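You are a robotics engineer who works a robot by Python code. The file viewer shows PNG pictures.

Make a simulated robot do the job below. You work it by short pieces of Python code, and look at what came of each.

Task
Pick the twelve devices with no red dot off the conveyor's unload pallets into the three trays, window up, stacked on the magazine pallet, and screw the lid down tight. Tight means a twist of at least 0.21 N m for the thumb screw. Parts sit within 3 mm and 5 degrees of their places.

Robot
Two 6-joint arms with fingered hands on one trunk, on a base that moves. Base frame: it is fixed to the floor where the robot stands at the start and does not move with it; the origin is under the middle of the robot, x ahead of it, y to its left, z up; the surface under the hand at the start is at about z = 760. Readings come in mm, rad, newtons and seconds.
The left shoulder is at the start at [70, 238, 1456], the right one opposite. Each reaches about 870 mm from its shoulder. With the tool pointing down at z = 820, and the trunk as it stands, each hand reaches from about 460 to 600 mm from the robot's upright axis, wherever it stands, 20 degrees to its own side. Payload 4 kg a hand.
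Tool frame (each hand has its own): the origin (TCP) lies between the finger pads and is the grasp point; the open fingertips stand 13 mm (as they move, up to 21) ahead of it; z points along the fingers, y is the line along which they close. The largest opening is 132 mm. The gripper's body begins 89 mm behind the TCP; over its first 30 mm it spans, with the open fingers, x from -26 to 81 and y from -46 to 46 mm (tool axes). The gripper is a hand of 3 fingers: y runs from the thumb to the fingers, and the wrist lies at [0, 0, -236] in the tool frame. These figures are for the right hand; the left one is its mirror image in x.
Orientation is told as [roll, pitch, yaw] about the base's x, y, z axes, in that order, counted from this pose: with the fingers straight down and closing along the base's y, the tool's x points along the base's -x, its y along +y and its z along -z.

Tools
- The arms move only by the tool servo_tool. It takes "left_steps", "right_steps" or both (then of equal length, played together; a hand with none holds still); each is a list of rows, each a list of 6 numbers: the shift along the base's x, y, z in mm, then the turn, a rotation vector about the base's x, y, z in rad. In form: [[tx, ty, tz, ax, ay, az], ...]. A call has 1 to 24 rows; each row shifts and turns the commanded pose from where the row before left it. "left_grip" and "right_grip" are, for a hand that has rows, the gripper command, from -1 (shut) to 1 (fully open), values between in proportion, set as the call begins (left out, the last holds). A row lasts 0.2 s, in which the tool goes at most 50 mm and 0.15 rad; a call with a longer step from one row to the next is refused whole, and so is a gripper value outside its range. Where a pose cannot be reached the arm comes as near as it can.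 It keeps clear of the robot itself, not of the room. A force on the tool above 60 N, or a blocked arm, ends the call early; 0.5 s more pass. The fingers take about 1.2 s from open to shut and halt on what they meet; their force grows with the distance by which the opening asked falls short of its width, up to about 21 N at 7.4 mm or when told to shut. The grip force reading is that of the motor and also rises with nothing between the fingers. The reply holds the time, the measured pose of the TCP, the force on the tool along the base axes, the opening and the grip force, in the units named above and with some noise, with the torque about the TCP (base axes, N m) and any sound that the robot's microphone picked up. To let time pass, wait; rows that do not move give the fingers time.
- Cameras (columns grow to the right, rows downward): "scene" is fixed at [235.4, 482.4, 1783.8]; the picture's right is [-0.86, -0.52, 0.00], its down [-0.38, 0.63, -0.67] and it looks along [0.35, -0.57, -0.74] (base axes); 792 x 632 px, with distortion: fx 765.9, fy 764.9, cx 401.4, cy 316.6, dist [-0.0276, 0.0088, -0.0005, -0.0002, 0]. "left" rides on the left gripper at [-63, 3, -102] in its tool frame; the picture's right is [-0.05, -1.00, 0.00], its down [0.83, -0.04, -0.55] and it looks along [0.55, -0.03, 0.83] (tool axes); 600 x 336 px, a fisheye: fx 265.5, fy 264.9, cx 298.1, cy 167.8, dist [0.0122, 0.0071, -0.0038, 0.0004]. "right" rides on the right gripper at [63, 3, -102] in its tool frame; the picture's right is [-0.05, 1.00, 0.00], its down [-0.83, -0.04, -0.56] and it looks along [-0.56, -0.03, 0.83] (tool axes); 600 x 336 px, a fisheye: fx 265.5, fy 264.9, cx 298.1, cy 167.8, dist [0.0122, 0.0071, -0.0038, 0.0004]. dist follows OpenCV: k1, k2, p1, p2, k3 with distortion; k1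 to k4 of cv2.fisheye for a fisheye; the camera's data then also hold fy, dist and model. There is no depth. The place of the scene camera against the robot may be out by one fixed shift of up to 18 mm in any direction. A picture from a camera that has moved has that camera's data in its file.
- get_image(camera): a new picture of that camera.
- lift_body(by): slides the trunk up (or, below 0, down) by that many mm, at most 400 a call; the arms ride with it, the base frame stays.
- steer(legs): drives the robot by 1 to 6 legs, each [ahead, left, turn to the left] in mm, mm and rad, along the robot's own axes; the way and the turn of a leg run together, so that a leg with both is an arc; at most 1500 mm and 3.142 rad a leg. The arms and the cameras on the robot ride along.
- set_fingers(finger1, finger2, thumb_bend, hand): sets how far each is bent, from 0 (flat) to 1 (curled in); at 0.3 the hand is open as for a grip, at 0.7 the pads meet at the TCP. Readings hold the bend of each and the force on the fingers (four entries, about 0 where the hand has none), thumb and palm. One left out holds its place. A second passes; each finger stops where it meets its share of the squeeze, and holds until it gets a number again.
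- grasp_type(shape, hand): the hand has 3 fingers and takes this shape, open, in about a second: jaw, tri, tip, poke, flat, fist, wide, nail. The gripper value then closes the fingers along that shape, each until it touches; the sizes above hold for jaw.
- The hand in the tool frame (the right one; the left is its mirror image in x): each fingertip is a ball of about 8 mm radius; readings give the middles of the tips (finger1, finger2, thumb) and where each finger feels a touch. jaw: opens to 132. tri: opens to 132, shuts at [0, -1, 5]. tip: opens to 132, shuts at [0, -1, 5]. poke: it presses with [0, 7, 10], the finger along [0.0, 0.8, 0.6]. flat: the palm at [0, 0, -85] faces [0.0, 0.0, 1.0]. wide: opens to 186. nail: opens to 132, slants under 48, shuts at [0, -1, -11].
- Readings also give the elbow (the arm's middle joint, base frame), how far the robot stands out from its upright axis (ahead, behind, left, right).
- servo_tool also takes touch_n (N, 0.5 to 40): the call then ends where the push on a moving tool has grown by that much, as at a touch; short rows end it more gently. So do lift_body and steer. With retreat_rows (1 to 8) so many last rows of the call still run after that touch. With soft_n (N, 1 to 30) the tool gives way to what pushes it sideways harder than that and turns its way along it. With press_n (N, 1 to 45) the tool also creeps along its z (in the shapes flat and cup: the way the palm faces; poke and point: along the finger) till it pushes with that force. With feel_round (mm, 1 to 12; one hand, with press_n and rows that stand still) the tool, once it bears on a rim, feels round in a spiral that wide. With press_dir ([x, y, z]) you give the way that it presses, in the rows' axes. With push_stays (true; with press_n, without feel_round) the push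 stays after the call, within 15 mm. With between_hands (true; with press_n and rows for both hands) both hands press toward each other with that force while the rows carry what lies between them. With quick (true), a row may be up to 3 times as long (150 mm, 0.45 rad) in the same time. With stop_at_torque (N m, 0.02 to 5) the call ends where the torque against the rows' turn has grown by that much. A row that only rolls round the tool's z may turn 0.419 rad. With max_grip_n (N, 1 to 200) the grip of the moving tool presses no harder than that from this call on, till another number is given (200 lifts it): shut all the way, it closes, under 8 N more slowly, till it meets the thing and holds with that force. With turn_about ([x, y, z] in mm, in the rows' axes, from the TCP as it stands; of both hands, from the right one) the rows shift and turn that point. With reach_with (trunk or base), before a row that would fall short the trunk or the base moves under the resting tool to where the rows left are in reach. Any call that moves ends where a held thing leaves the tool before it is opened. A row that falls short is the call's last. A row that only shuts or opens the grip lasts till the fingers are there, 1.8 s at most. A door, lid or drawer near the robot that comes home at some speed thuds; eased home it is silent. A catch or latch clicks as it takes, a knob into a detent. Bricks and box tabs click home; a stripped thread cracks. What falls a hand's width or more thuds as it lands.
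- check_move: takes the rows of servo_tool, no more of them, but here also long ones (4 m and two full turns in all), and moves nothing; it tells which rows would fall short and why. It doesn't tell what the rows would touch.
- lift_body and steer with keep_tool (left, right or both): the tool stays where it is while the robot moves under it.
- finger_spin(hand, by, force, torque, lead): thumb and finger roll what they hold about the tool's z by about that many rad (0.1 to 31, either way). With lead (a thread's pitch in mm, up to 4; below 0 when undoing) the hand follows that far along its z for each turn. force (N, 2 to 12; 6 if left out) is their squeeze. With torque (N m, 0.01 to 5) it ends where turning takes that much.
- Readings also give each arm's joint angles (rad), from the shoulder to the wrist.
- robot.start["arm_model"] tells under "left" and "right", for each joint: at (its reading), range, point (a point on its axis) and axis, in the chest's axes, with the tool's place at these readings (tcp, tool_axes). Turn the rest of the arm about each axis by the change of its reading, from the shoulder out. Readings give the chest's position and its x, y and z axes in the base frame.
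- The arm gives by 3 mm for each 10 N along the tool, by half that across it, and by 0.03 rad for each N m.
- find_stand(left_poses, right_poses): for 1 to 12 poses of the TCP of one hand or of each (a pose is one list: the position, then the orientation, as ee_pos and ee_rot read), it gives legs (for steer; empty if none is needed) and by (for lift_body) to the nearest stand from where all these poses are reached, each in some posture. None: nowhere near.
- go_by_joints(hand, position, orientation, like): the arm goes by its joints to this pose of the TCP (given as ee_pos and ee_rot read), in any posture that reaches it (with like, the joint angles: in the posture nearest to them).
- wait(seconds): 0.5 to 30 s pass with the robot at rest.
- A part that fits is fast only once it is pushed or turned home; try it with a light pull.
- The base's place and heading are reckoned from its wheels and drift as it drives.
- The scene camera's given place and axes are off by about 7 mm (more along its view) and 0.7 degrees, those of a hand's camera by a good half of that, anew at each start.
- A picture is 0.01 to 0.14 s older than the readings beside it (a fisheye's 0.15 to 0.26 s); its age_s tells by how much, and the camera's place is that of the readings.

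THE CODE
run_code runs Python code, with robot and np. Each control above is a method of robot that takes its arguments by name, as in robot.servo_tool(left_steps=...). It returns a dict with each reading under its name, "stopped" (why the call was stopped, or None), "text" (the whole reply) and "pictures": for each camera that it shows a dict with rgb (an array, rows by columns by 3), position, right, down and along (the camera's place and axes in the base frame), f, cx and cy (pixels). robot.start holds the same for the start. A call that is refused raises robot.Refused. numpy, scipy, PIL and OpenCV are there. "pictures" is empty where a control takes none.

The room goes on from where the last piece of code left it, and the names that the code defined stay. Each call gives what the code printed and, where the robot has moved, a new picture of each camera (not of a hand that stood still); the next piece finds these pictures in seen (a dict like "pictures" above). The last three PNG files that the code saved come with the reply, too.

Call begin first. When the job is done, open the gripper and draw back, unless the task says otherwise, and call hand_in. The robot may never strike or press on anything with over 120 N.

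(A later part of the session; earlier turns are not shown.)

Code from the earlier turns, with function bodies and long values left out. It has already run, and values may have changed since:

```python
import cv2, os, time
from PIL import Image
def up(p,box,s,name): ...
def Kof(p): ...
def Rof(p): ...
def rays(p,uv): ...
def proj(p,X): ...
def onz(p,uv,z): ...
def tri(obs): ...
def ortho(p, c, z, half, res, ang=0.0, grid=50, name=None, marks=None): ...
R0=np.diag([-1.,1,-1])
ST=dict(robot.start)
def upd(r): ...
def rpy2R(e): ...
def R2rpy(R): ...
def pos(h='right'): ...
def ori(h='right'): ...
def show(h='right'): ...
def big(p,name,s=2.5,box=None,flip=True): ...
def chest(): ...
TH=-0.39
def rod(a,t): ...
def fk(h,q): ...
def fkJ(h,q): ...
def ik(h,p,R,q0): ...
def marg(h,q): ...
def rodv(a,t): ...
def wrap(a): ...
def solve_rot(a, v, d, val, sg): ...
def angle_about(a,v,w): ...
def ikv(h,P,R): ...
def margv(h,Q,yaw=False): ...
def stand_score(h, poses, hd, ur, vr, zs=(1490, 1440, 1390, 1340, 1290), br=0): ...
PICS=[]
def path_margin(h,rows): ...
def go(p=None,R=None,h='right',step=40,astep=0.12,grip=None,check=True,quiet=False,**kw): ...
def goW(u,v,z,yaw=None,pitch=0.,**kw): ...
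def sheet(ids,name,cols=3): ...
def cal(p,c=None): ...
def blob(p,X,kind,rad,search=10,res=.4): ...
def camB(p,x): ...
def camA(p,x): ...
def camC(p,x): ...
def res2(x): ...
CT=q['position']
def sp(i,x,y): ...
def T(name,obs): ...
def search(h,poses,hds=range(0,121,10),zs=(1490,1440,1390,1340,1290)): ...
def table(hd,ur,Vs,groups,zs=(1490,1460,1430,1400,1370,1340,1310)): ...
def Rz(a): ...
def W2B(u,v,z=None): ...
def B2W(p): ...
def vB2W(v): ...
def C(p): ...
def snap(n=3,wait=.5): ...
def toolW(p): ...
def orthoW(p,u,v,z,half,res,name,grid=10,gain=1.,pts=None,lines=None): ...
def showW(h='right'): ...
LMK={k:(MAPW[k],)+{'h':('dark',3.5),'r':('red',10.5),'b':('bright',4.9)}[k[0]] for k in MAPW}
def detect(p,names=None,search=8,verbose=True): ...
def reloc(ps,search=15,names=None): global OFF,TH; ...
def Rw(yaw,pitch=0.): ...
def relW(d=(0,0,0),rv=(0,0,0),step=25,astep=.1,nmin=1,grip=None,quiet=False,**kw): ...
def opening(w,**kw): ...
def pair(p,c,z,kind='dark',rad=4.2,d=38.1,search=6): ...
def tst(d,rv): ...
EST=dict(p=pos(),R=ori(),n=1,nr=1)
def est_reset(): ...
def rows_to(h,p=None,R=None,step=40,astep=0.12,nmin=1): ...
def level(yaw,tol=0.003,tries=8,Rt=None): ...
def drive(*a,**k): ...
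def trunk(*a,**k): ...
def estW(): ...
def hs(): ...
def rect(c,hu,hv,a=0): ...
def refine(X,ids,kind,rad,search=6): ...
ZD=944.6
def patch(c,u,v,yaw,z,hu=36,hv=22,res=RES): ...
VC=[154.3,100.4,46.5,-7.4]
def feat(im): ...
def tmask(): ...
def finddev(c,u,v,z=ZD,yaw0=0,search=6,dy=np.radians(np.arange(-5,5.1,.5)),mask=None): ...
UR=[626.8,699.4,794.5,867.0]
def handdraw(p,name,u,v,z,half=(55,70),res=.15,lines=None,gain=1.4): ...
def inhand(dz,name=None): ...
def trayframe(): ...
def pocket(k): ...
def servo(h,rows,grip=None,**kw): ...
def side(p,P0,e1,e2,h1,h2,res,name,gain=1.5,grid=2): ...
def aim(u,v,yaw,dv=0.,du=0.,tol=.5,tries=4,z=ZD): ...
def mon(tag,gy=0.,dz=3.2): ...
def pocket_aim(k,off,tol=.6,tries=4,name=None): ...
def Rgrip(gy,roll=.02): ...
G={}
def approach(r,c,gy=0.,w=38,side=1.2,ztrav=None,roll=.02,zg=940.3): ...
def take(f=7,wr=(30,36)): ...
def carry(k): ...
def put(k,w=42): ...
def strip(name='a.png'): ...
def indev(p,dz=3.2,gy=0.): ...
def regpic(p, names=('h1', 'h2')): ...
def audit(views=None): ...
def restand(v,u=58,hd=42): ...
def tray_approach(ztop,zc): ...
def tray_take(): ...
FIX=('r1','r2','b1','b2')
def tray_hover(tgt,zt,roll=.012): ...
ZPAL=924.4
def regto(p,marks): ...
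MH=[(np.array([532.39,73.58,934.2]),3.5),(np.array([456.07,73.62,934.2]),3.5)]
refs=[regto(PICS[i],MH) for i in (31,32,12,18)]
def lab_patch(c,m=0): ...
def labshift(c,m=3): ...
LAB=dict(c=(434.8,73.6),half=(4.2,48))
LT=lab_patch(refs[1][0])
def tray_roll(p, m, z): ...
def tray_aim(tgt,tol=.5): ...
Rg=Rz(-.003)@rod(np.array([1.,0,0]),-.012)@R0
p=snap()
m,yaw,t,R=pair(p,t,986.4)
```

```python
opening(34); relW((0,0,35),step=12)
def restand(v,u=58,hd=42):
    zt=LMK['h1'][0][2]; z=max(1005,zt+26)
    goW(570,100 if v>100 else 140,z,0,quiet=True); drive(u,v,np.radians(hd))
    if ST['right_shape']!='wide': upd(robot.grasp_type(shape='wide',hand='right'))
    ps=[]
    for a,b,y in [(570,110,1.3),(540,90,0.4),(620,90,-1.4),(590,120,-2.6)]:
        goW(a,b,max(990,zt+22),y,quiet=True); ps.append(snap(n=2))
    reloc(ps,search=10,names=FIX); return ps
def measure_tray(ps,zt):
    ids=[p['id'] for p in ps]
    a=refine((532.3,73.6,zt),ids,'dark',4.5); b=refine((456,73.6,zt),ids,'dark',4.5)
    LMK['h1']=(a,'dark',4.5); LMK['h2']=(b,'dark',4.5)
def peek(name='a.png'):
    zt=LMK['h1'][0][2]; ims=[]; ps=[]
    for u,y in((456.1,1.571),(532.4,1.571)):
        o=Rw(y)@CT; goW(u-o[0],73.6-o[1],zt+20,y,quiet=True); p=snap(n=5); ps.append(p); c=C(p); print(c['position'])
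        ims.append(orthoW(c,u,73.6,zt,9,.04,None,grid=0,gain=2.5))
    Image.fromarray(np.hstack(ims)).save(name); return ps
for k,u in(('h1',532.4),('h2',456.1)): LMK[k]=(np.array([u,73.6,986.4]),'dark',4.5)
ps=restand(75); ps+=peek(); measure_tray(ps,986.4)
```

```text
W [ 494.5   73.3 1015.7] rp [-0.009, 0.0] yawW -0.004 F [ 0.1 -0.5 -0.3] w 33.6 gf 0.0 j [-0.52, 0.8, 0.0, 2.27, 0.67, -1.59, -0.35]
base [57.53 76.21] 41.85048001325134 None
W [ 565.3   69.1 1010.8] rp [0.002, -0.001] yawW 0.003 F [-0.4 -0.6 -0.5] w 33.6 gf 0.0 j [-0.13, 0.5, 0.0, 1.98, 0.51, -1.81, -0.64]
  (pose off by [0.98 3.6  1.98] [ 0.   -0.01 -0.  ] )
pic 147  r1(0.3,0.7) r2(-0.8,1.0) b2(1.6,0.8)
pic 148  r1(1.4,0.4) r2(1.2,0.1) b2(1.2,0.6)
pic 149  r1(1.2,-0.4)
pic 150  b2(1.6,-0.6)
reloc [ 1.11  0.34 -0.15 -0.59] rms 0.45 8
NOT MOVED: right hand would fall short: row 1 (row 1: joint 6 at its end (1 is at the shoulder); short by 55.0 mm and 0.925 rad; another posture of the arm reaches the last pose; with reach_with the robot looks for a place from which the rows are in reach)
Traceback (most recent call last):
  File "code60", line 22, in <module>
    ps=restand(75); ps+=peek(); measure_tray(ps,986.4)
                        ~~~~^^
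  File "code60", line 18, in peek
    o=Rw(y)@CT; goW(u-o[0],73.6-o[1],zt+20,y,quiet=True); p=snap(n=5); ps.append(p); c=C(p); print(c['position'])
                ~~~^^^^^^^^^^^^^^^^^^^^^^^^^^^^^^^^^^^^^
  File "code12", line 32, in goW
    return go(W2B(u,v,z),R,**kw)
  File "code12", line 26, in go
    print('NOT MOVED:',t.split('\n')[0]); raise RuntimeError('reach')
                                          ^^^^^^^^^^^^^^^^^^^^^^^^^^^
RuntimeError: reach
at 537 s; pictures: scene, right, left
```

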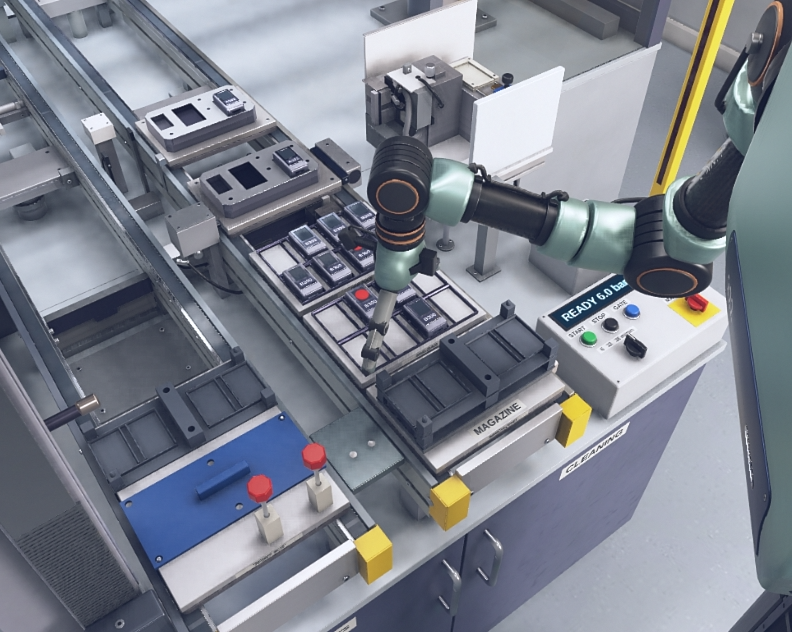

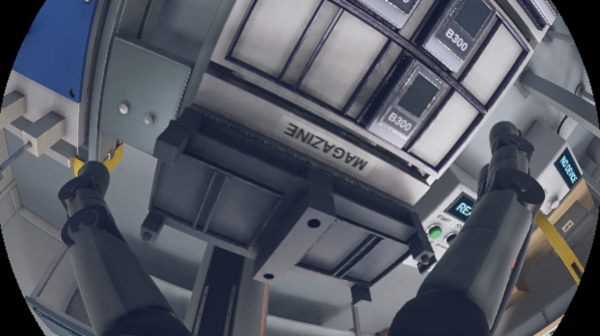

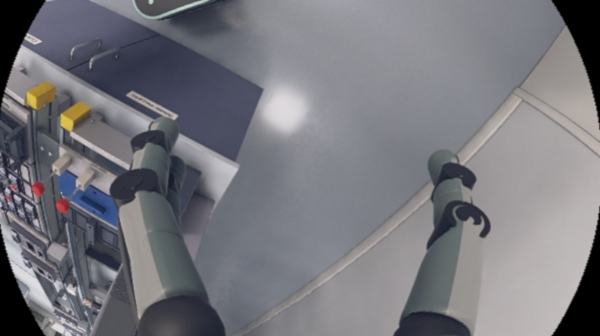

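```python
_go=go
def yawW(R): return float(wrap(R2rpy(R)[2]-TH))
def go(p=None,R=None,h='right',**kw):
    if R is not None and h=='right':
        y0,y1=yawW(EST['R']),yawW(R)
        if abs(y1-y0)>3.0: _go(None,Rz(TH)@Rw((y0+y1)/2),quiet=True)
    return _go(p,R,h,**kw)
def peek(name='a.png'):
    zt=LMK['h1'][0][2]; ims=[]; ps=[]
    for u,y in((456.1,0),(532.4,0)):
        o=Rw(y)@CT; goW(u-o[0],73.6-o[1],zt+20,y,quiet=True); p=snap(n=5); ps.append(p); c=C(p); print(c['position'])
        ims.append(orthoW(c,u,73.6,zt,9,.04,None,grid=0,gain=2.5))
    Image.fromarray(np.hstack(ims)).save(name); return ps
ps=PICS[147:151]+peek(); measure_tray(ps,986.4)
```

```text
[ 454.82   73.02 1112.24]
[ 532.38   73.24 1111.32]
[531.96  73.66 986.24] 6 [1.1 0.4 1.4 0.9 0.5 2.6] rad 4.8
[455.91  73.32 985.87] 4 [0.2 0.7 0.6 0.3] rad 4.5
at 544 s; pictures: scene, right, a.png
```

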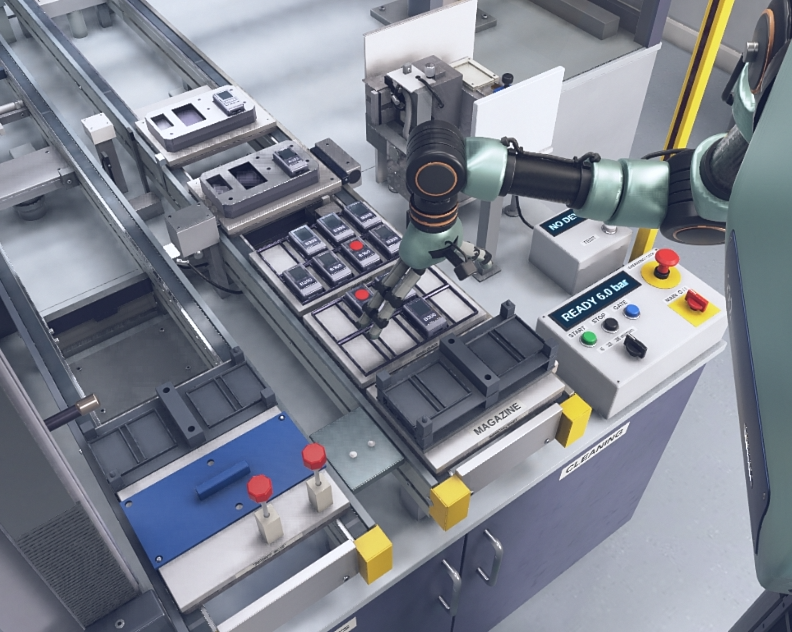

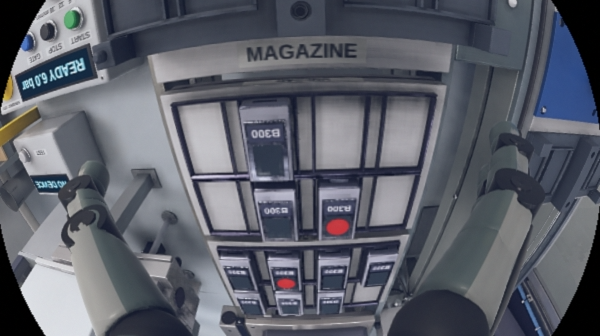

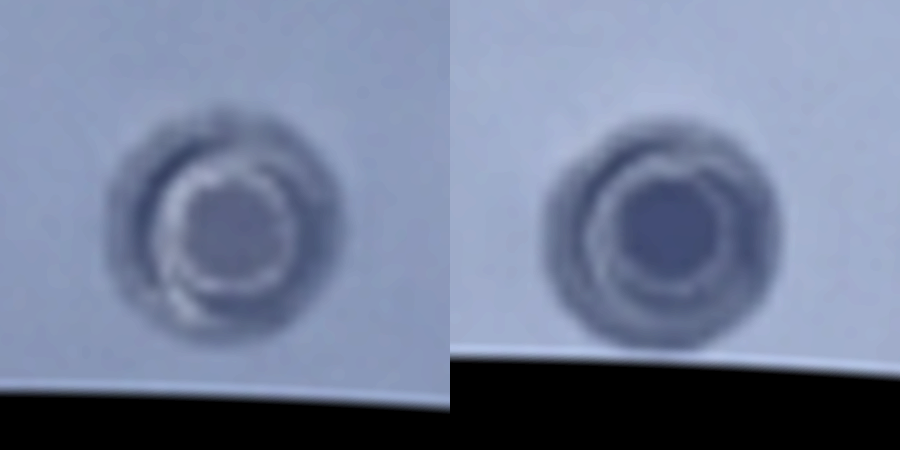

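```python
for k in('h1','h2'): LMK[k][0][2]=986.3
upd(robot.grasp_type(shape='jaw',hand='right'))
G.clear(); approach(0,2,w=39,side=.6); take(); carry(3); put(3); strip()
far=[[(867,v,940),(867,v,966)] for v in(100.4,46.5,-7.4)]+[[(794.5,v,940),(794.5,v,966)] for v in(154,-7.4)]
mg=[[(494,v,1005),(494,v,1040)] for v in(-21,28,118,168)]
for hd,u in((42,60),(48,62),(55,68)): table(hd,u,[-20,10,40,70,100,130,160],far+mg,zs=(1482,1430,1400,1370,1340,1310,1280,1250))
```

```text
level 0 [-0.004, -0.002, 0.004]
 dev [625.3   46.25] yaw 0.0 sc 0.64 tool [625.7   47.39 963.5 ] err [-0.4  -0.54]
W [625.7  46.2 941.3] rp [0.016, 0.0] yawW 0.004 F [-0.2 -1.1  0.5] w 38.8 gf 0.0 j [-0.06, 0.55, 0.0, 1.64, 0.56, -1.55, -0.8]
 down z 941.4 dev-tool [-0.49 -1.44] sc 0.72 [0.0, 0.0, 0.0, 0.0, 0.1, 0.0]
closed 155 off [-0.51 -1.  ] yaw -0.5 sc 0.76 w 33.0 [3.2, 3.4, 0.0, 0.1, 6.6, 0.0] [[12.5, 24.4, 5.7], [-11.7, 24.4, 5.5], [-0.8, -25.3, 4.1]]
lifted 156 off [-0.51 -1.  ] yaw -0.5 sc 0.77 w 33.0 [3.2, 3.4, 0.0, 0.1, 6.7, 0.1] [[12.5, 24.4, 5.7], [-11.7, 24.4, 5.5], [-0.8, -25.3, 4.1]]
W [494.2 -20.1 989.3] rp [0.022, 0.005] yawW 0.003 F [ 0.3  0.9 -0.7] w 32.9 gf 6.7 j [-0.66, 0.98, 0.0, 2.2, 0.75, -1.31, -0.32]
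hover 157 off [-0.51 -1.  ] yaw -0.5 sc 0.65 w 32.9 [3.2, 3.3, 0.1, 0.0, 6.5, 0.0] [[12.5, 24.4, 5.7], [-11.7, 24.4, 5.5], [-0.8, -25.3, 4.1]]
pic 158  r2(-0.8,-0.4) h2(-0.8,0.6)
 tool [493.81 -20.58 989.69] shift [-0.64  0.38] err [-0.01  0.45]
STOPPED: stopped in row 11 (right hand): the force on the tool changed by as much as was asked; the commanded pose now 
W [495.2 -20.6 979.6] rp [0.022, 0.005] yawW 0.003 F [-0.8  0.  -0.4] w 33.0 gf 7.1 j [-0.64, 0.92, 0.0, 2.17, 0.72, -1.33, -0.36]
down 159 off [-0.51 -1.  ] yaw -0.5 sc 0.69 w 33.0 [3.2, 3.8, 0.0, 0.0, 7.1, 0.0] [[12.5, 24.4, 5.7], [-12.0, 23.6, 5.2], [-0.8, -25.3, 4.1]]
 z 979.8 expected 980.1
pic 160  r2(-2.1,-0.3) h2(-0.4,0.4)
 placed: off [-0.25 -0.5 ] yaw -0.5 sc 0.54
hd 42 u 60  v: [-20, 10, 40, 70, 100, 130, 160]
[(867,100.4,940),(867,100.4,966)]                     --    -0.30@1250 -0.01@1250  0.12@1250  0.15@1280  0.18@1280  0.20@1310
[(867,46.5,940),(867,46.5,966)]                  -0.04@1250  0.10@1250  0.14@1250  0.18@1280  0.19@1310  0.23@1310  0.24@1310
[(867,-7.4,940),(867,-7.4,966)]                   0.15@1250  0.19@1280  0.18@1310  0.22@1310  0.24@1310  0.25@1310  0.23@1310
[(794.5,154,940),(794.5,154,966)]                 0.16@1280  0.22@1340  0.26@1370  0.27@1400  0.31@1400  0.33@1430  0.37@1430
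[(794.5,-7.4,940),(794.5,-7.4,966)]               0.36@1430  0.37@1430  0.38@1430  0.40@1430  0.42@1430  0.46@1430  0.49@1430
[(494,-21,1005),(494,-21,1040)]                   0.06@1482  0.18@1482  0.20@1482  0.18@1482      --         --         --   
[(494,28,1005),(494,28,1040)]                    -0.03@1482  0.01@1482  0.09@1482  0.22@1482  0.19@1482      --         --   
[(494,118,1005),(494,118,1040)]                   0.01@1482 -0.02@1482 -0.03@1482 -0.03@1482  0.01@1482  0.09@1482  0.22@1482
[(494,168,1005),(494,168,1040)]                   0.06@1482  0.03@1482 -0.00@1482 -0.02@1482 -0.03@1482 -0.02@1482  0.03@1482
hd 48 u 62  v: [-20, 10, 40, 70, 100, 130, 160]
[(867,100.4,940),(867,100.4,966)]                 0.01@1250  0.15@1250  0.18@1280  0.23@1310  0.22@1310  0.26@1340  0.29@1340
[(867,46.5,940),(867,46.5,966)]                   0.19@1280  0.21@1310  0.22@1310  0.25@1340  0.29@1340  0.31@1340  0.31@1340
[(867,-7.4,940),(867,-7.4,966)]                   0.22@1310  0.25@1340  0.28@1340  0.30@1340  0.31@1340  0.31@1310  0.34@1310
[(794.5,154,940),(794.5,154,966)]                 0.22@1370  0.26@1370  0.31@1400  0.35@1430  0.37@1430  0.38@1430  0.40@1430
[(794.5,-7.4,940),(794.5,-7.4,966)]               0.38@1430  0.41@1430  0.44@1430  0.49@1430  0.53@1430  0.46@1430  0.38@1430
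[(494,-21,1005),(494,-21,1040)]                   0.20@1482  0.17@1482      --         --         --         --         --   
[(494,28,1005),(494,28,1040)]                     0.05@1482  0.16@1482  0.19@1482  0.16@1482      --         --         --   
[(494,118,1005),(494,118,1040)]                  -0.03@1482 -0.03@1482 -0.01@1482  0.05@1482  0.16@1482  0.19@1482  0.16@1482
[(494,168,1005),(494,168,1040)]                   0.01@1482 -0.02@1482 -0.03@1482 -0.03@1482  0.00@1482  0.08@1482  0.21@1482
hd 55 u 68  v: [-20, 10, 40, 70, 100, 130, 160]
[(867,100.4,940),(867,100.4,966)]                 0.22@1310  0.24@1340  0.29@1340  0.30@1340  0.33@1370  0.36@1370  0.39@1340
[(867,46.5,940),(867,46.5,966)]                   0.29@1340  0.29@1340  0.33@1370  0.36@1370  0.40@1340  0.38@1370  0.32@1370
[(867,-7.4,940),(867,-7.4,966)]                   0.32@1370  0.35@1370  0.39@1340  0.38@1370  0.33@1370  0.26@1370  0.22@1400
[(794.5,154,940),(794.5,154,966)]                 0.32@1400  0.38@1430  0.38@1430  0.40@1430  0.42@1430  0.47@1430  0.53@1430
[(794.5,-7.4,940),(794.5,-7.4,966)]               0.49@1430  0.50@1430  0.51@1482  0.49@1482  0.42@1482  0.36@1482  0.31@1482
[(494,-21,1005),(494,-21,1040)]                   0.06@1482      --         --         --         --         --         --   
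[(494,28,1005),(494,28,1040)]                     0.19@1482  0.15@1482      --         --         --         --         --   
[(494,118,1005),(494,118,1040)]                  -0.01@1482  0.03@1482  0.12@1482  0.19@1482  0.15@1482      --         --   
[(494,168,1005),(494,168,1040)]                  -0.03@1482 -0.03@1482 -0.00@1482  0.06@1482  0.17@1482  0.17@1482  0.14@1482
at 570 s; pictures: scene, right, a.png
```

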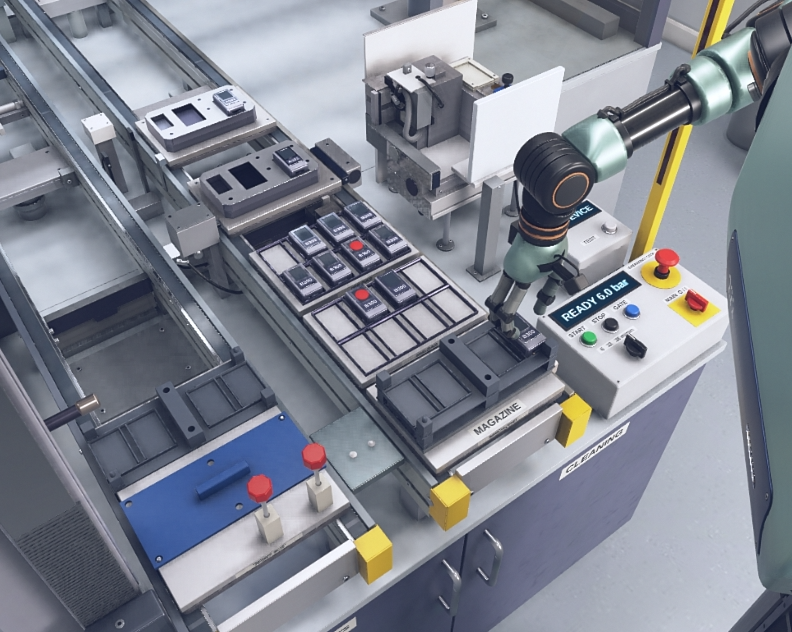

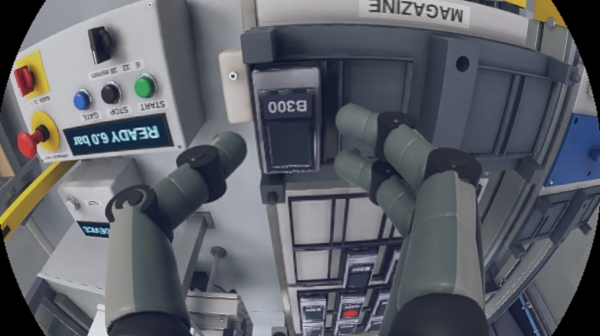

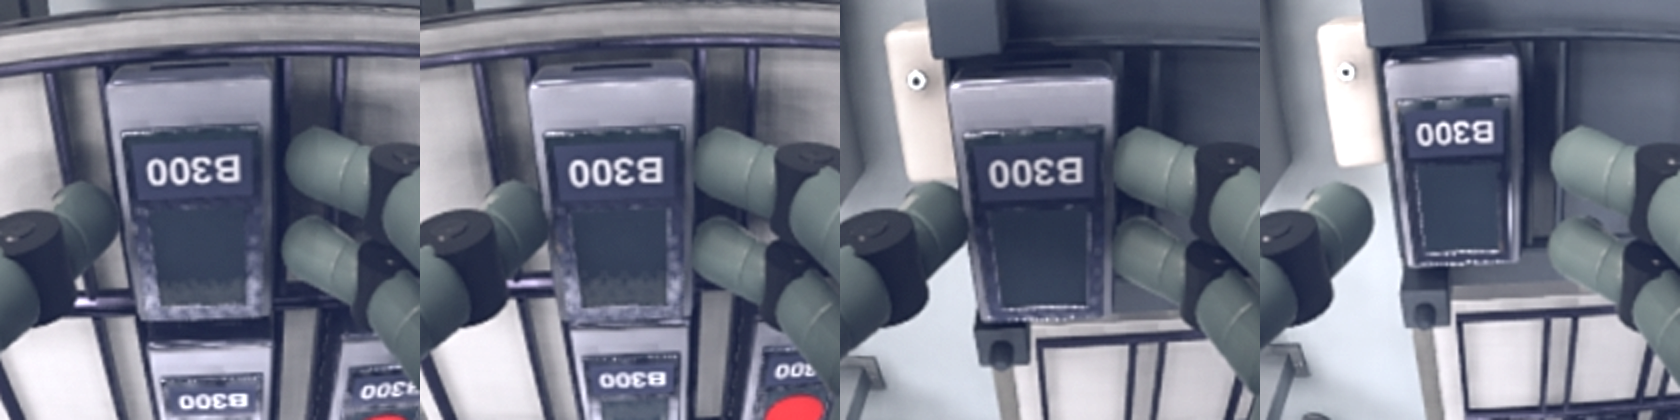

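```python
def approach(r,c,gy=0.,w=38,side=1.2,roll=.02,zg=940.3,travel=True):
    u,v=UR[r],VC[c]; zt=max(985,LMK['h1'][0][2]+25); Rg=Rgrip(gy,roll)
    if travel:
        if estW()[2]<zt-2: relW((0,0,zt-estW()[2]),step=12,quiet=True)
        opening(w); go(W2B(u,v,zt),Rz(TH)@Rg,step=30,quiet=True); goW(u,v,964,None,step=15,quiet=True)
    else:
        opening(w); go(W2B(u,v,966),Rz(TH)@Rg,step=20,quiet=True)
    level(0,Rt=Rg,tol=.005)
    o=Rz(gy)[:2,:2]@np.array([0,side])
    p,x,e=aim(u,v,0,du=o[0],dv=o[1],tol=.6)
    if abs(x[2])>np.radians(2.6): raise RuntimeError('device turned')
    z=(toolW(p)[0][2]+estW()[2])/2; d=e*.5
    for i in range(3):
        r_=relW((*d,zg-z),step=2.2,touch_n=3); p=snap(n=2); t=toolW(p)[0]; z=(2*t[2]+estW()[2])/3; d=(0,0)
        x,sc=finddev(C(p),u,v,search=4); print(' down z %.1f'%z,'dev-tool',x[:2]-t[:2],'sc %.2f'%sc,ST['right_finger forces'])
        if z<zg+.6 or r_['stopped'] or max(ST['right_finger forces'])>1.5: break
    G.update(gy=gy,z=z,dz=ZD-z,Rg=Rg,p=p,x=x)
    if z>zg+1.2: raise RuntimeError('not deep enough')
G.clear(); approach(1,2,gy=-np.pi/2,w=69,side=.5,roll=.015,zg=940.6); take(wr=(57,66)); carry(2); put(2,w=71); strip()
def zrange(hd,ur,vr,P):
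    zs=np.arange(1250,1491,10); sc=np.array([stand_score('right',[[P]],np.radians(hd),np.array([float(ur)]),np.array([float(vr)]),(z,))[0] for z in zs]); ok=zs[sc>.05]
    return (int(ok.min()),int(ok.max()),int(zs[sc.argmax()]),round(float(sc.max()),2)) if len(ok) else None
for vr in (70,-20):
    print(vr)
    for P in [(867,100,940),(867,100,968),(867,46,940),(867,-7,940),(794,154,940),(794,-7,940),(794,100,968),(760,100,968),(720,100,968),(720,100,1013),(700,80,1040),(620,120,1040),(675,415,945),(675,415,972),(675,415,1005),(670,300,1003),(494,74,1035),(494,168,1013),(494,168,1040),(494,118,1040),(494,28,1040),(494,-21,1040)]: print('  ',P,zrange(55,64,vr,P))
```

```text
level 2 [-0.003, 0.003, -0.0012]
 dev [698.41  45.49] yaw 0.5 sc 0.90 tool [699.34  45.86 964.63] err [-0.44 -0.37]
W [698.7  46.2 941.1] rp [0.012, -0.003] yawW -1.572 F [0.  0.2 0.3] w 68.9 gf 0.1 j [0.16, 0.54, 0.0, 1.35, 0.52, -1.53, 0.63]
 down z 941.4 dev-tool [-1.23 -1.11] sc 0.89 [0.0, 0.0, 0.0, 0.1, 0.1, 0.0]
W [699.9  46.1 941.7] rp [0.012, -0.003] yawW -1.572 F [ 0.1 -0.1 -0.1] w 68.9 gf 0.1 j [0.16, 0.53, 0.0, 1.35, 0.52, -1.52, 0.62]
 down z 940.7 dev-tool [-1.13 -1.26] sc 0.89 [0.0, 0.1, 0.0, 0.0, 0.3, 0.1]
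closed 164 off [-0.75 -1.25] yaw 0.0 sc 0.90 w 59.9 [3.2, 3.2, 0.0, 0.1, 7.5, 0.1] [[11.9, 37.0, 4.1], [-11.9, 36.4, 4.7], [0.8, -40.2, 4.3]]
lifted 165 off [-0.75 -1.25] yaw 0.0 sc 0.91 w 59.9 [3.4, 3.3, 0.0, 0.0, 6.5, 0.1] [[11.9, 37.0, 4.1], [-11.9, 36.4, 4.7], [0.8, -40.2, 4.3]]
W [493.6  30.9 989.5] rp [0.022, -0.005] yawW -1.575 F [-0.1  0.9 -0.9] w 59.9 gf 6.8 j [-0.43, 0.55, 0.0, 2.17, 0.48, -1.66, 1.04]
hover 166 off [-0.75 -1.25] yaw 0.0 sc 0.91 w 59.9 [3.3, 3.2, 0.0, 0.0, 6.4, 0.0] [[11.9, 37.0, 4.1], [-11.9, 36.4, 4.7], [0.8, -40.2, 4.3]]
pic 167  r1(-0.7,-0.2) h1(-0.3,0.5) h2(-0.4,1.1)
 tool [494.7   30.54 989.71] shift [-0.33  0.66] err [-0.35 -0.14]
STOPPED: stopped in row 11 (right hand): the force on the tool changed by as much as was asked; the commanded pose now 
W [494.1  31.5 978.6] rp [0.022, -0.002] yawW -1.573 F [ 1.4  0.1 -0.1] w 59.6 gf 7.2 j [-0.43, 0.52, 0.0, 2.15, 0.45, -1.64, 1.01]
down 168 off [-0.74 -1.26] yaw 0.5 sc 0.90 w 59.6 [3.4, 3.5, 0.1, 0.0, 7.0, 0.0] [[11.9, 37.0, 4.1], [-11.9, 36.4, 4.7], [-0.2, -39.3, 3.3]]
 z 978.9 expected 979.4
pic 169  r1(-1.4,0.9) r2(-1.8,1.5) h1(-0.0,0.6) h2(0.3,1.0)
 placed: off [0.25 1.  ] yaw 0.0 sc 0.91
70
   (867, 100, 940) (1250, 1410, 1330, 0.34)
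   (867, 100, 968) (1250, 1440, 1360, 0.34)
   (867, 46, 940) (1250, 1430, 1340, 0.4)
   (867, -7, 940) (1250, 1440, 1340, 0.41)
   (794, 154, 940) (1250, 1490, 1440, 0.48)
   (794, -7, 940) (1360, 1490, 1470, 0.54)
   (794, 100, 968) (1250, 1490, 1480, 0.53)
   (760, 100, 968) (1250, 1490, 1490, 0.56)
   (720, 100, 968) (1310, 1490, 1490, 0.56)
   (720, 100, 1013) (1360, 1490, 1490, 0.51)
   (700, 80, 1040) (1450, 1490, 1490, 0.37)
   (620, 120, 1040) (1420, 1490, 1480, 0.47)
   (675, 415, 945) (1280, 1440, 1380, 0.33)
   (675, 415, 972) (1310, 1470, 1410, 0.33)
   (675, 415, 1005) (1340, 1490, 1440, 0.33)
   (670, 300, 1003) (1410, 1490, 1490, 0.29)
   (494, 74, 1035) (1480, 1490, 1490, 0.18)
   (494, 168, 1013) (1450, 1490, 1490, 0.16)
   (494, 168, 1040) (1480, 1490, 1490, 0.09)
   (494, 118, 1040) (1420, 1490, 1490, 0.22)
   (494, 28, 1040) None
   (494, -21, 1040) None
-20
   (867, 100, 940) (1250, 1340, 1280, 0.24)
   (867, 100, 968) (1250, 1370, 1310, 0.24)
   (867, 46, 940) (1250, 1390, 1320, 0.31)
   (867, -7, 940) (1250, 1420, 1340, 0.36)
   (794, 154, 940) (1270, 1460, 1390, 0.37)
   (794, -7, 940) (1250, 1490, 1450, 0.56)
   (794, 100, 968) (1290, 1490, 1450, 0.44)
   (760, 100, 968) (1310, 1490, 1490, 0.49)
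   (720, 100, 968) (1320, 1490, 1490, 0.44)
   (720, 100, 1013) (1360, 1490, 1490, 0.33)
   (700, 80, 1040) (1360, 1490, 1490, 0.29)
   (620, 120, 1040) (1450, 1490, 1490, 0.16)
   (675, 415, 945) None
   (675, 415, 972) None
   (675, 415, 1005) None
   (670, 300, 1003) (1360, 1490, 1480, 0.38)
   (494, 74, 1035) (1470, 1490, 1490, 0.11)
   (494, 168, 1013) (1480, 1490, 1490, 0.09)
   (494, 168, 1040) None
   (494, 118, 1040) None
   (494, 28, 1040) (1420, 1490, 1490, 0.22)
   (494, -21, 1040) (1490, 1490, 1490, 0.16)
at 598 s; pictures: scene, right, a.png
```

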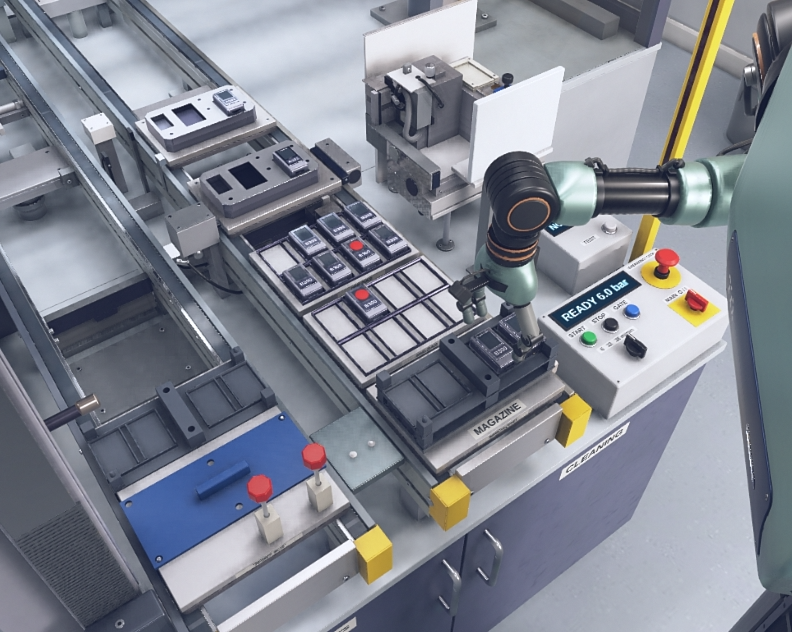

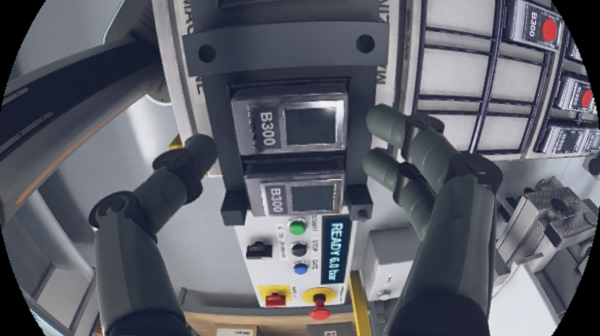

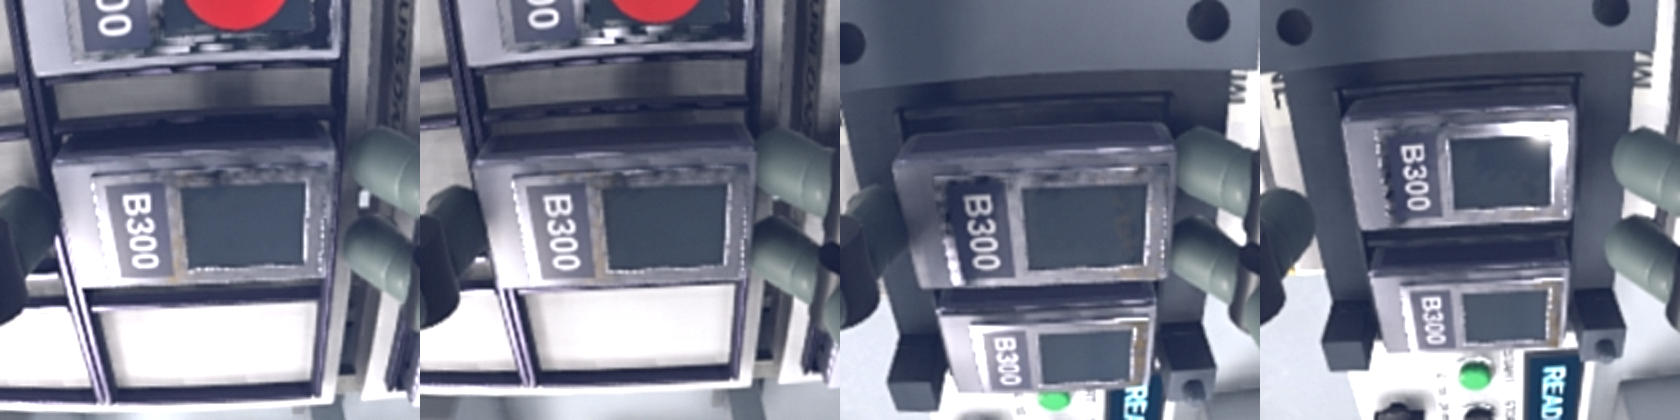

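```python
def survey(views,names=None):
    zt=LMK['h1'][0][2]
    if ST['right_shape']!='wide': upd(robot.grasp_type(shape='wide',hand='right'))
    ps=[]
    for a,b,y in views:
        goW(a,b,max(990,zt+22),y,quiet=True); ps.append(snap(n=2))
    reloc(ps,search=10,names=names); return ps
relW((0,0,1012-estW()[2]),quiet=True); goW(600,40,1012,0); drive(63,70,np.radians(55))
ps=survey([(570,130,1.3),(550,100,0.4),(620,100,-1.4),(590,120,-2.6)])
upd(robot.grasp_type(shape='jaw',hand='right')); opening(38)
goW(780,100,990,0); trunk(1380)
G.clear(); goW(UR[3],VC[1],975,None); approach(3,1,travel=False); take()
handdraw(G['p'],'a.png',UR[3],VC[1],ZD,lines=[rect(G['x'],31,17,G['x'][2])]);
```

```text
W [ 599.9   39.5 1011.8] rp [-0.007, 0.004] yawW 0.000 F [-0.3  0.8  0.2] w 69.5 gf 0.1 j [-0.14, 0.69, 0.0, 1.92, 0.69, -1.7, -0.62]
base [62.81 68.86] 55.23447145669208 None
W [ 603.1  154.  1011.1] rp [-0.003, 0.003] yawW 0.223 F [ 1.2 -0.5 -0.6] w 69.5 gf 0.1 j [-0.14, 0.69, 0.0, 1.92, 0.69, -1.7, -0.61]
  (pose off by [-3.31  2.78  2.93] [-0. -0. -0.] )
pic 170  r1(1.2,-0.1) r2(1.2,-0.4) b2(0.3,0.5)
pic 171  r1(-0.9,-0.5) r2(-1.6,-0.4) b2(-0.0,-0.8) h1(-0.2,-0.4)
pic 172  r1(-0.8,-1.2) h1(-0.1,-1.1) h2(0.2,-0.6)
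pic 173  b2(-0.3,-0.4) h1(0.1,0.1) h2(0.1,0.6)
reloc [-0.09 -0.46  0.04 -0.87] rms 0.51 13
W [779.2  99.8 988.8] rp [0.002, 0.0] yawW 0.003 F [0.3 0.3 0.2] w 39.0 gf 0.1 j [0.16, 0.83, 0.0, 1.23, 0.82, -1.49, -0.86]
trunk 1382.1 None
W [780.7  99.6 988.9] rp [0.0, -0.001] yawW 0.003 F [ 0.6  1.  -0.2] w 39.0 gf 0.1 j [0.12, 1.04, 0.0, 1.45, 1.03, -1.63, -0.71]
W [866.  101.2 972.6] rp [0.003, 0.006] yawW 0.004 F [-0.6  0.6  0.1] w 39.0 gf 0.0 j [0.58, 0.84, 0.0, 0.87, 0.68, -1.63, -1.11]
level 0 [0.001, -0.004, 0.0009]
 dev [866.74  98.9 ] yaw -0.5 sc 0.88 tool [866.59 101.09 966.98] err [ 0.15 -0.99]
 dev [866.75  98.9 ] yaw 0.0 sc 0.87 tool [866.56 101.03 966.93] err [ 0.19 -0.93]
 dev [866.98  98.4 ] yaw -0.5 sc 0.85 tool [867.35  99.14 966.79] err [-0.37  0.46]
W [867.2  99.1 941. ] rp [0.021, -0.004] yawW 0.001 F [-0.2  0.8  1.3] w 38.6 gf 0.1 j [0.57, 0.81, 0.0, 0.79, 0.68, -1.53, -1.14]
 down z 940.9 dev-tool [ 0.34 -1.42] sc 0.83 [0.1, 0.0, 0.1, 0.0, 1.3, 0.1]
W [867.3  99.4 940.9] rp [0.021, -0.004] yawW 0.001 F [-0.7  1.1  1. ] w 37.7 gf 0.1 j [0.57, 0.81, 0.0, 0.79, 0.67, -1.53, -1.14]
 down z 940.7 dev-tool [ 0.35 -1.6 ] sc 0.82 [0.0, 0.1, 0.0, 0.0, 1.8, 0.0]
closed 179 off [ 0.5  -0.75] yaw 0.0 sc 0.83 w 32.0 [3.9, 3.5, 0.0, 0.2, 7.5, 0.1] [[12.4, 24.1, 5.1], [-11.8, 24.3, 5.2], [-0.5, -25.3, 2.8]]
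lifted 180 off [ 0.5  -0.75] yaw 0.0 sc 0.83 w 32.0 [3.9, 3.5, 0.0, 0.0, 7.4, 0.0] [[12.4, 24.1, 5.1], [-11.8, 24.3, 5.2], [-0.5, -25.3, 2.8]]
at 639 s; pictures: scene, right, left, a.png
```

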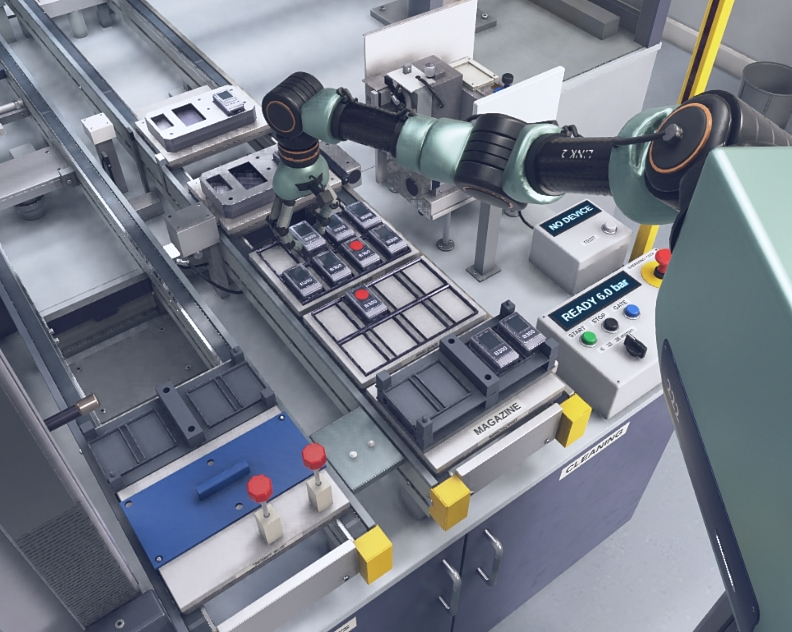

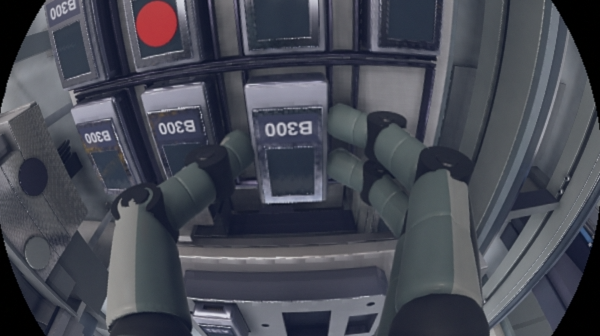

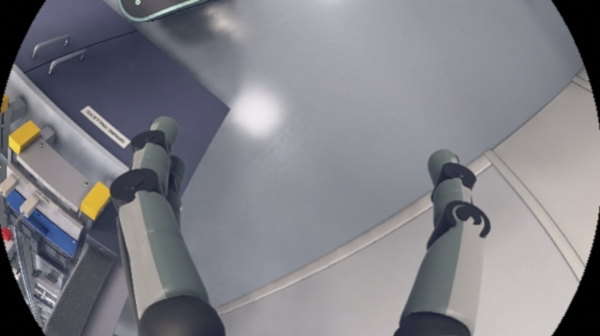

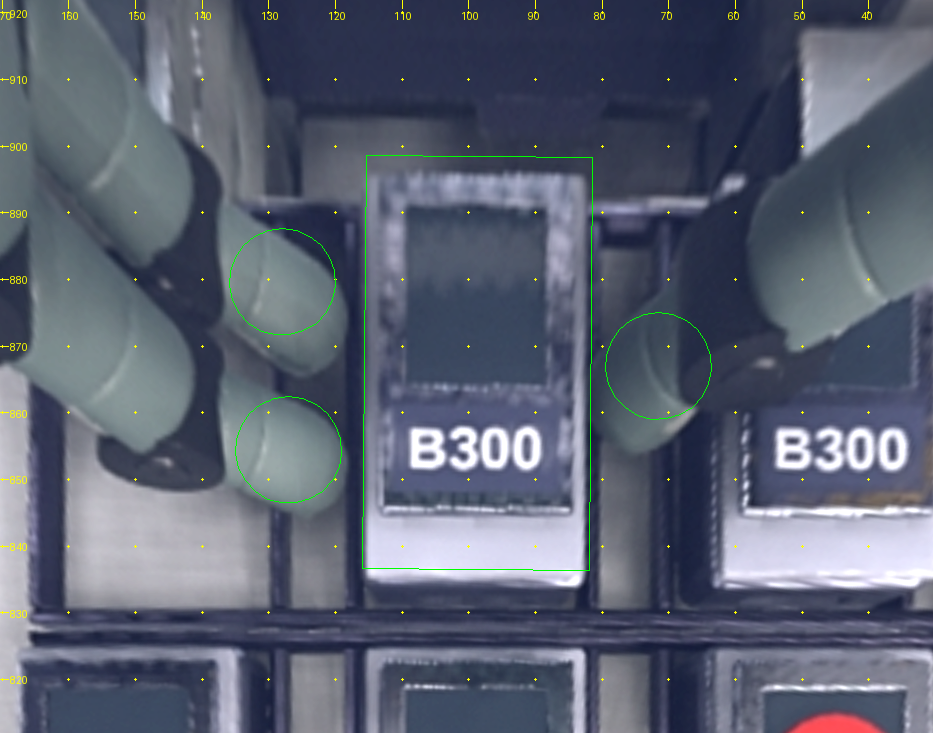

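```python
def bring():
    relW((0,0,974-estW()[2]),step=8,quiet=True); goW(725,140 if estW()[1]>70 else 10,974,None,step=14,quiet=True); trunk(1488)
bring(); carry(0); put(0); strip('a.png')
relW((0,0,1012-estW()[2]),quiet=True); opening(69); go(W2B(740,150,1000),Rz(TH)@Rgrip(np.pi/2,.015),quiet=True); goW(794.5,154,975,None); trunk(1440)
G.clear(); approach(2,0,gy=np.pi/2,w=69,side=.7,roll=.015,zg=940.6,travel=False); take(wr=(57,66)); bring(); carry(1); put(1,w=71); strip('b.png')
```

```text
trunk 1485.9 None
W [723.  139.4 973.1] rp [0.024, 0.004] yawW 0.002 F [-0.7 -0.7  0.2] w 32.0 gf 7.0 j [0.08, 0.73, 0.0, 1.4, 0.75, -1.5, -0.73]
W [493.3 169.  990.4] rp [0.022, 0.004] yawW 0.002 F [-0.   0.1 -0.8] w 32.0 gf 6.9 j [-0.3, 0.36, 0.0, 2.11, 0.37, -1.76, -0.42]
hover 181 off [ 0.75 -0.75] yaw 0.0 sc 0.68 w 32.0 [3.9, 3.6, 0.0, 0.0, 7.3, 0.0] [[12.4, 24.1, 5.1], [-11.8, 24.3, 5.2], [-0.5, -25.3, 2.8]]
pic 182  r1(0.6,-1.2) r2(0.4,-1.5) b1(0.9,-0.4) b2(0.4,-0.8) h2(0.3,-0.2)
 tool [493.89 168.73 991.36] shift [ 0.4  -0.48] err [-0.31  0.03]
STOPPED: stopped in row 12 (right hand): the force on the tool changed by as much as was asked; the commanded pose now 
W [494.2 169.6 980.5] rp [0.022, 0.003] yawW 0.002 F [ 0.7  0.3 -0.1] w 32.0 gf 7.0 j [-0.3, 0.34, 0.0, 2.08, 0.34, -1.73, -0.44]
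down 183 off [ 0.5  -0.75] yaw 0.0 sc 0.72 w 32.0 [4.0, 4.0, 0.0, 0.1, 7.7, 0.0] [[12.4, 24.1, 5.1], [-11.8, 24.3, 5.2], [-0.5, -25.3, 2.8]]
 z 980.2 expected 979.4
pic 184  r1(0.8,-0.8) r2(0.7,-1.1) b1(0.6,-0.2) b2(0.2,-0.3) h2(0.0,-1.4)
 placed: off [ 0.25 -0.75] yaw 0.0 sc 0.69
W [794.6 153.8 973.9] rp [0.019, 0.005] yawW 1.570 F [-0.2  0.5 -0.9] w 68.7 gf 0.0 j [0.41, 0.65, 0.0, 0.96, 0.6, -1.5, -2.53]
trunk 1441.4 None
W [793.  153.  974.3] rp [0.019, 0.005] yawW 1.570 F [0.5 0.2 0.3] w 68.7 gf 0.0 j [0.38, 0.71, 0.0, 1.11, 0.66, -1.61, -2.47]
level 0 [0.004, 0.001, -0.0029]
 dev [794.5  152.05] yaw 0.0 sc 0.55 tool [793.87 154.44 965.91] err [-0.07 -2.39]
 dev [794.25 152.55] yaw 0.0 sc 0.54 tool [793.42 152.69 965.9 ] err [ 0.13 -0.14]
W [795.4 152.7 940.7] rp [0.014, -0.004] yawW 1.568 F [0.2 0.3 0.6] w 68.7 gf 0.0 j [0.39, 0.67, 0.0, 1.01, 0.62, -1.52, -2.52]
 down z 940.6 dev-tool [ 0.33 -0.27] sc 0.58 [0.0, 0.0, 0.1, 0.0, 0.1, 0.0]
closed 188 off [1.   0.01] yaw 0.5 sc 0.61 w 59.8 [3.4, 2.9, 0.0, 0.1, 6.5, 0.0] [[11.9, 38.8, 4.5], [-12.2, 37.9, 5.1], [-0.5, -38.9, 4.7]]
lifted 189 off [1.   0.01] yaw 0.5 sc 0.62 w 59.7 [3.2, 2.9, 0.0, 0.1, 6.3, 0.0] [[11.9, 38.8, 4.5], [-12.2, 37.9, 5.1], [-0.5, -38.9, 4.7]]
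trunk 1484.7 None
W [725.  140.1 974.2] rp [0.019, -0.006] yawW 1.570 F [-0.7 -0.7 -1.1] w 59.6 gf 6.5 j [0.1, 0.72, 0.0, 1.38, 0.73, -1.53, -2.31]
W [492.3 118.7 989.2] rp [0.019, -0.006] yawW 1.569 F [ 0.2  0.4 -0.2] w 59.6 gf 7.1 j [-0.45, 0.59, 0.0, 2.17, 0.55, -1.63, -1.85]
hover 190 off [ 0.75 -0.25] yaw 0.0 sc 0.80 w 59.6 [3.2, 2.9, 0.0, 0.0, 6.3, 0.1] [[11.9, 38.8, 4.5], [-12.2, 37.9, 5.1], [-0.5, -38.9, 4.7]]
pic 191  r1(-0.3,0.0) h1(0.5,-1.5) h2(0.6,-1.1)
 tool [492.78 119.67 988.98] shift [ 0.42 -1.11] err [ 0.83 -2.04]
pic 192  r1(-1.3,-0.2) h1(-0.6,-1.8) h2(-0.5,-1.4)
 tool [492.91 117.12 989.42] shift [-0.53 -1.37] err [-0.25  0.25]
STOPPED: stopped in row 10 (right hand): the force on the tool changed by as much as was asked; the commanded pose now 
W [494.5 117.6 979.4] rp [0.018, -0.008] yawW 1.570 F [ 0.6 -1.7  0.4] w 59.6 gf 7.3 j [-0.46, 0.58, 0.0, 2.15, 0.53, -1.61, -1.87]
down 193 off [ 0.75 -0.24] yaw 0.5 sc 0.80 w 59.6 [3.3, 3.1, 0.0, 0.1, 6.7, 0.0] [[11.9, 38.8, 4.5], [-12.2, 37.9, 5.1], [-0.5, -38.9, 4.7]]
 z 979.6 expected 979.3
pic 194  r1(-1.3,0.4) b2(0.2,0.9) h1(0.0,-0.1) h2(0.3,0.3)
 placed: off [ 0.  -0.5] yaw 0.0 sc 0.76
at 696 s; pictures: scene, right, left, a.png, b.png
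```

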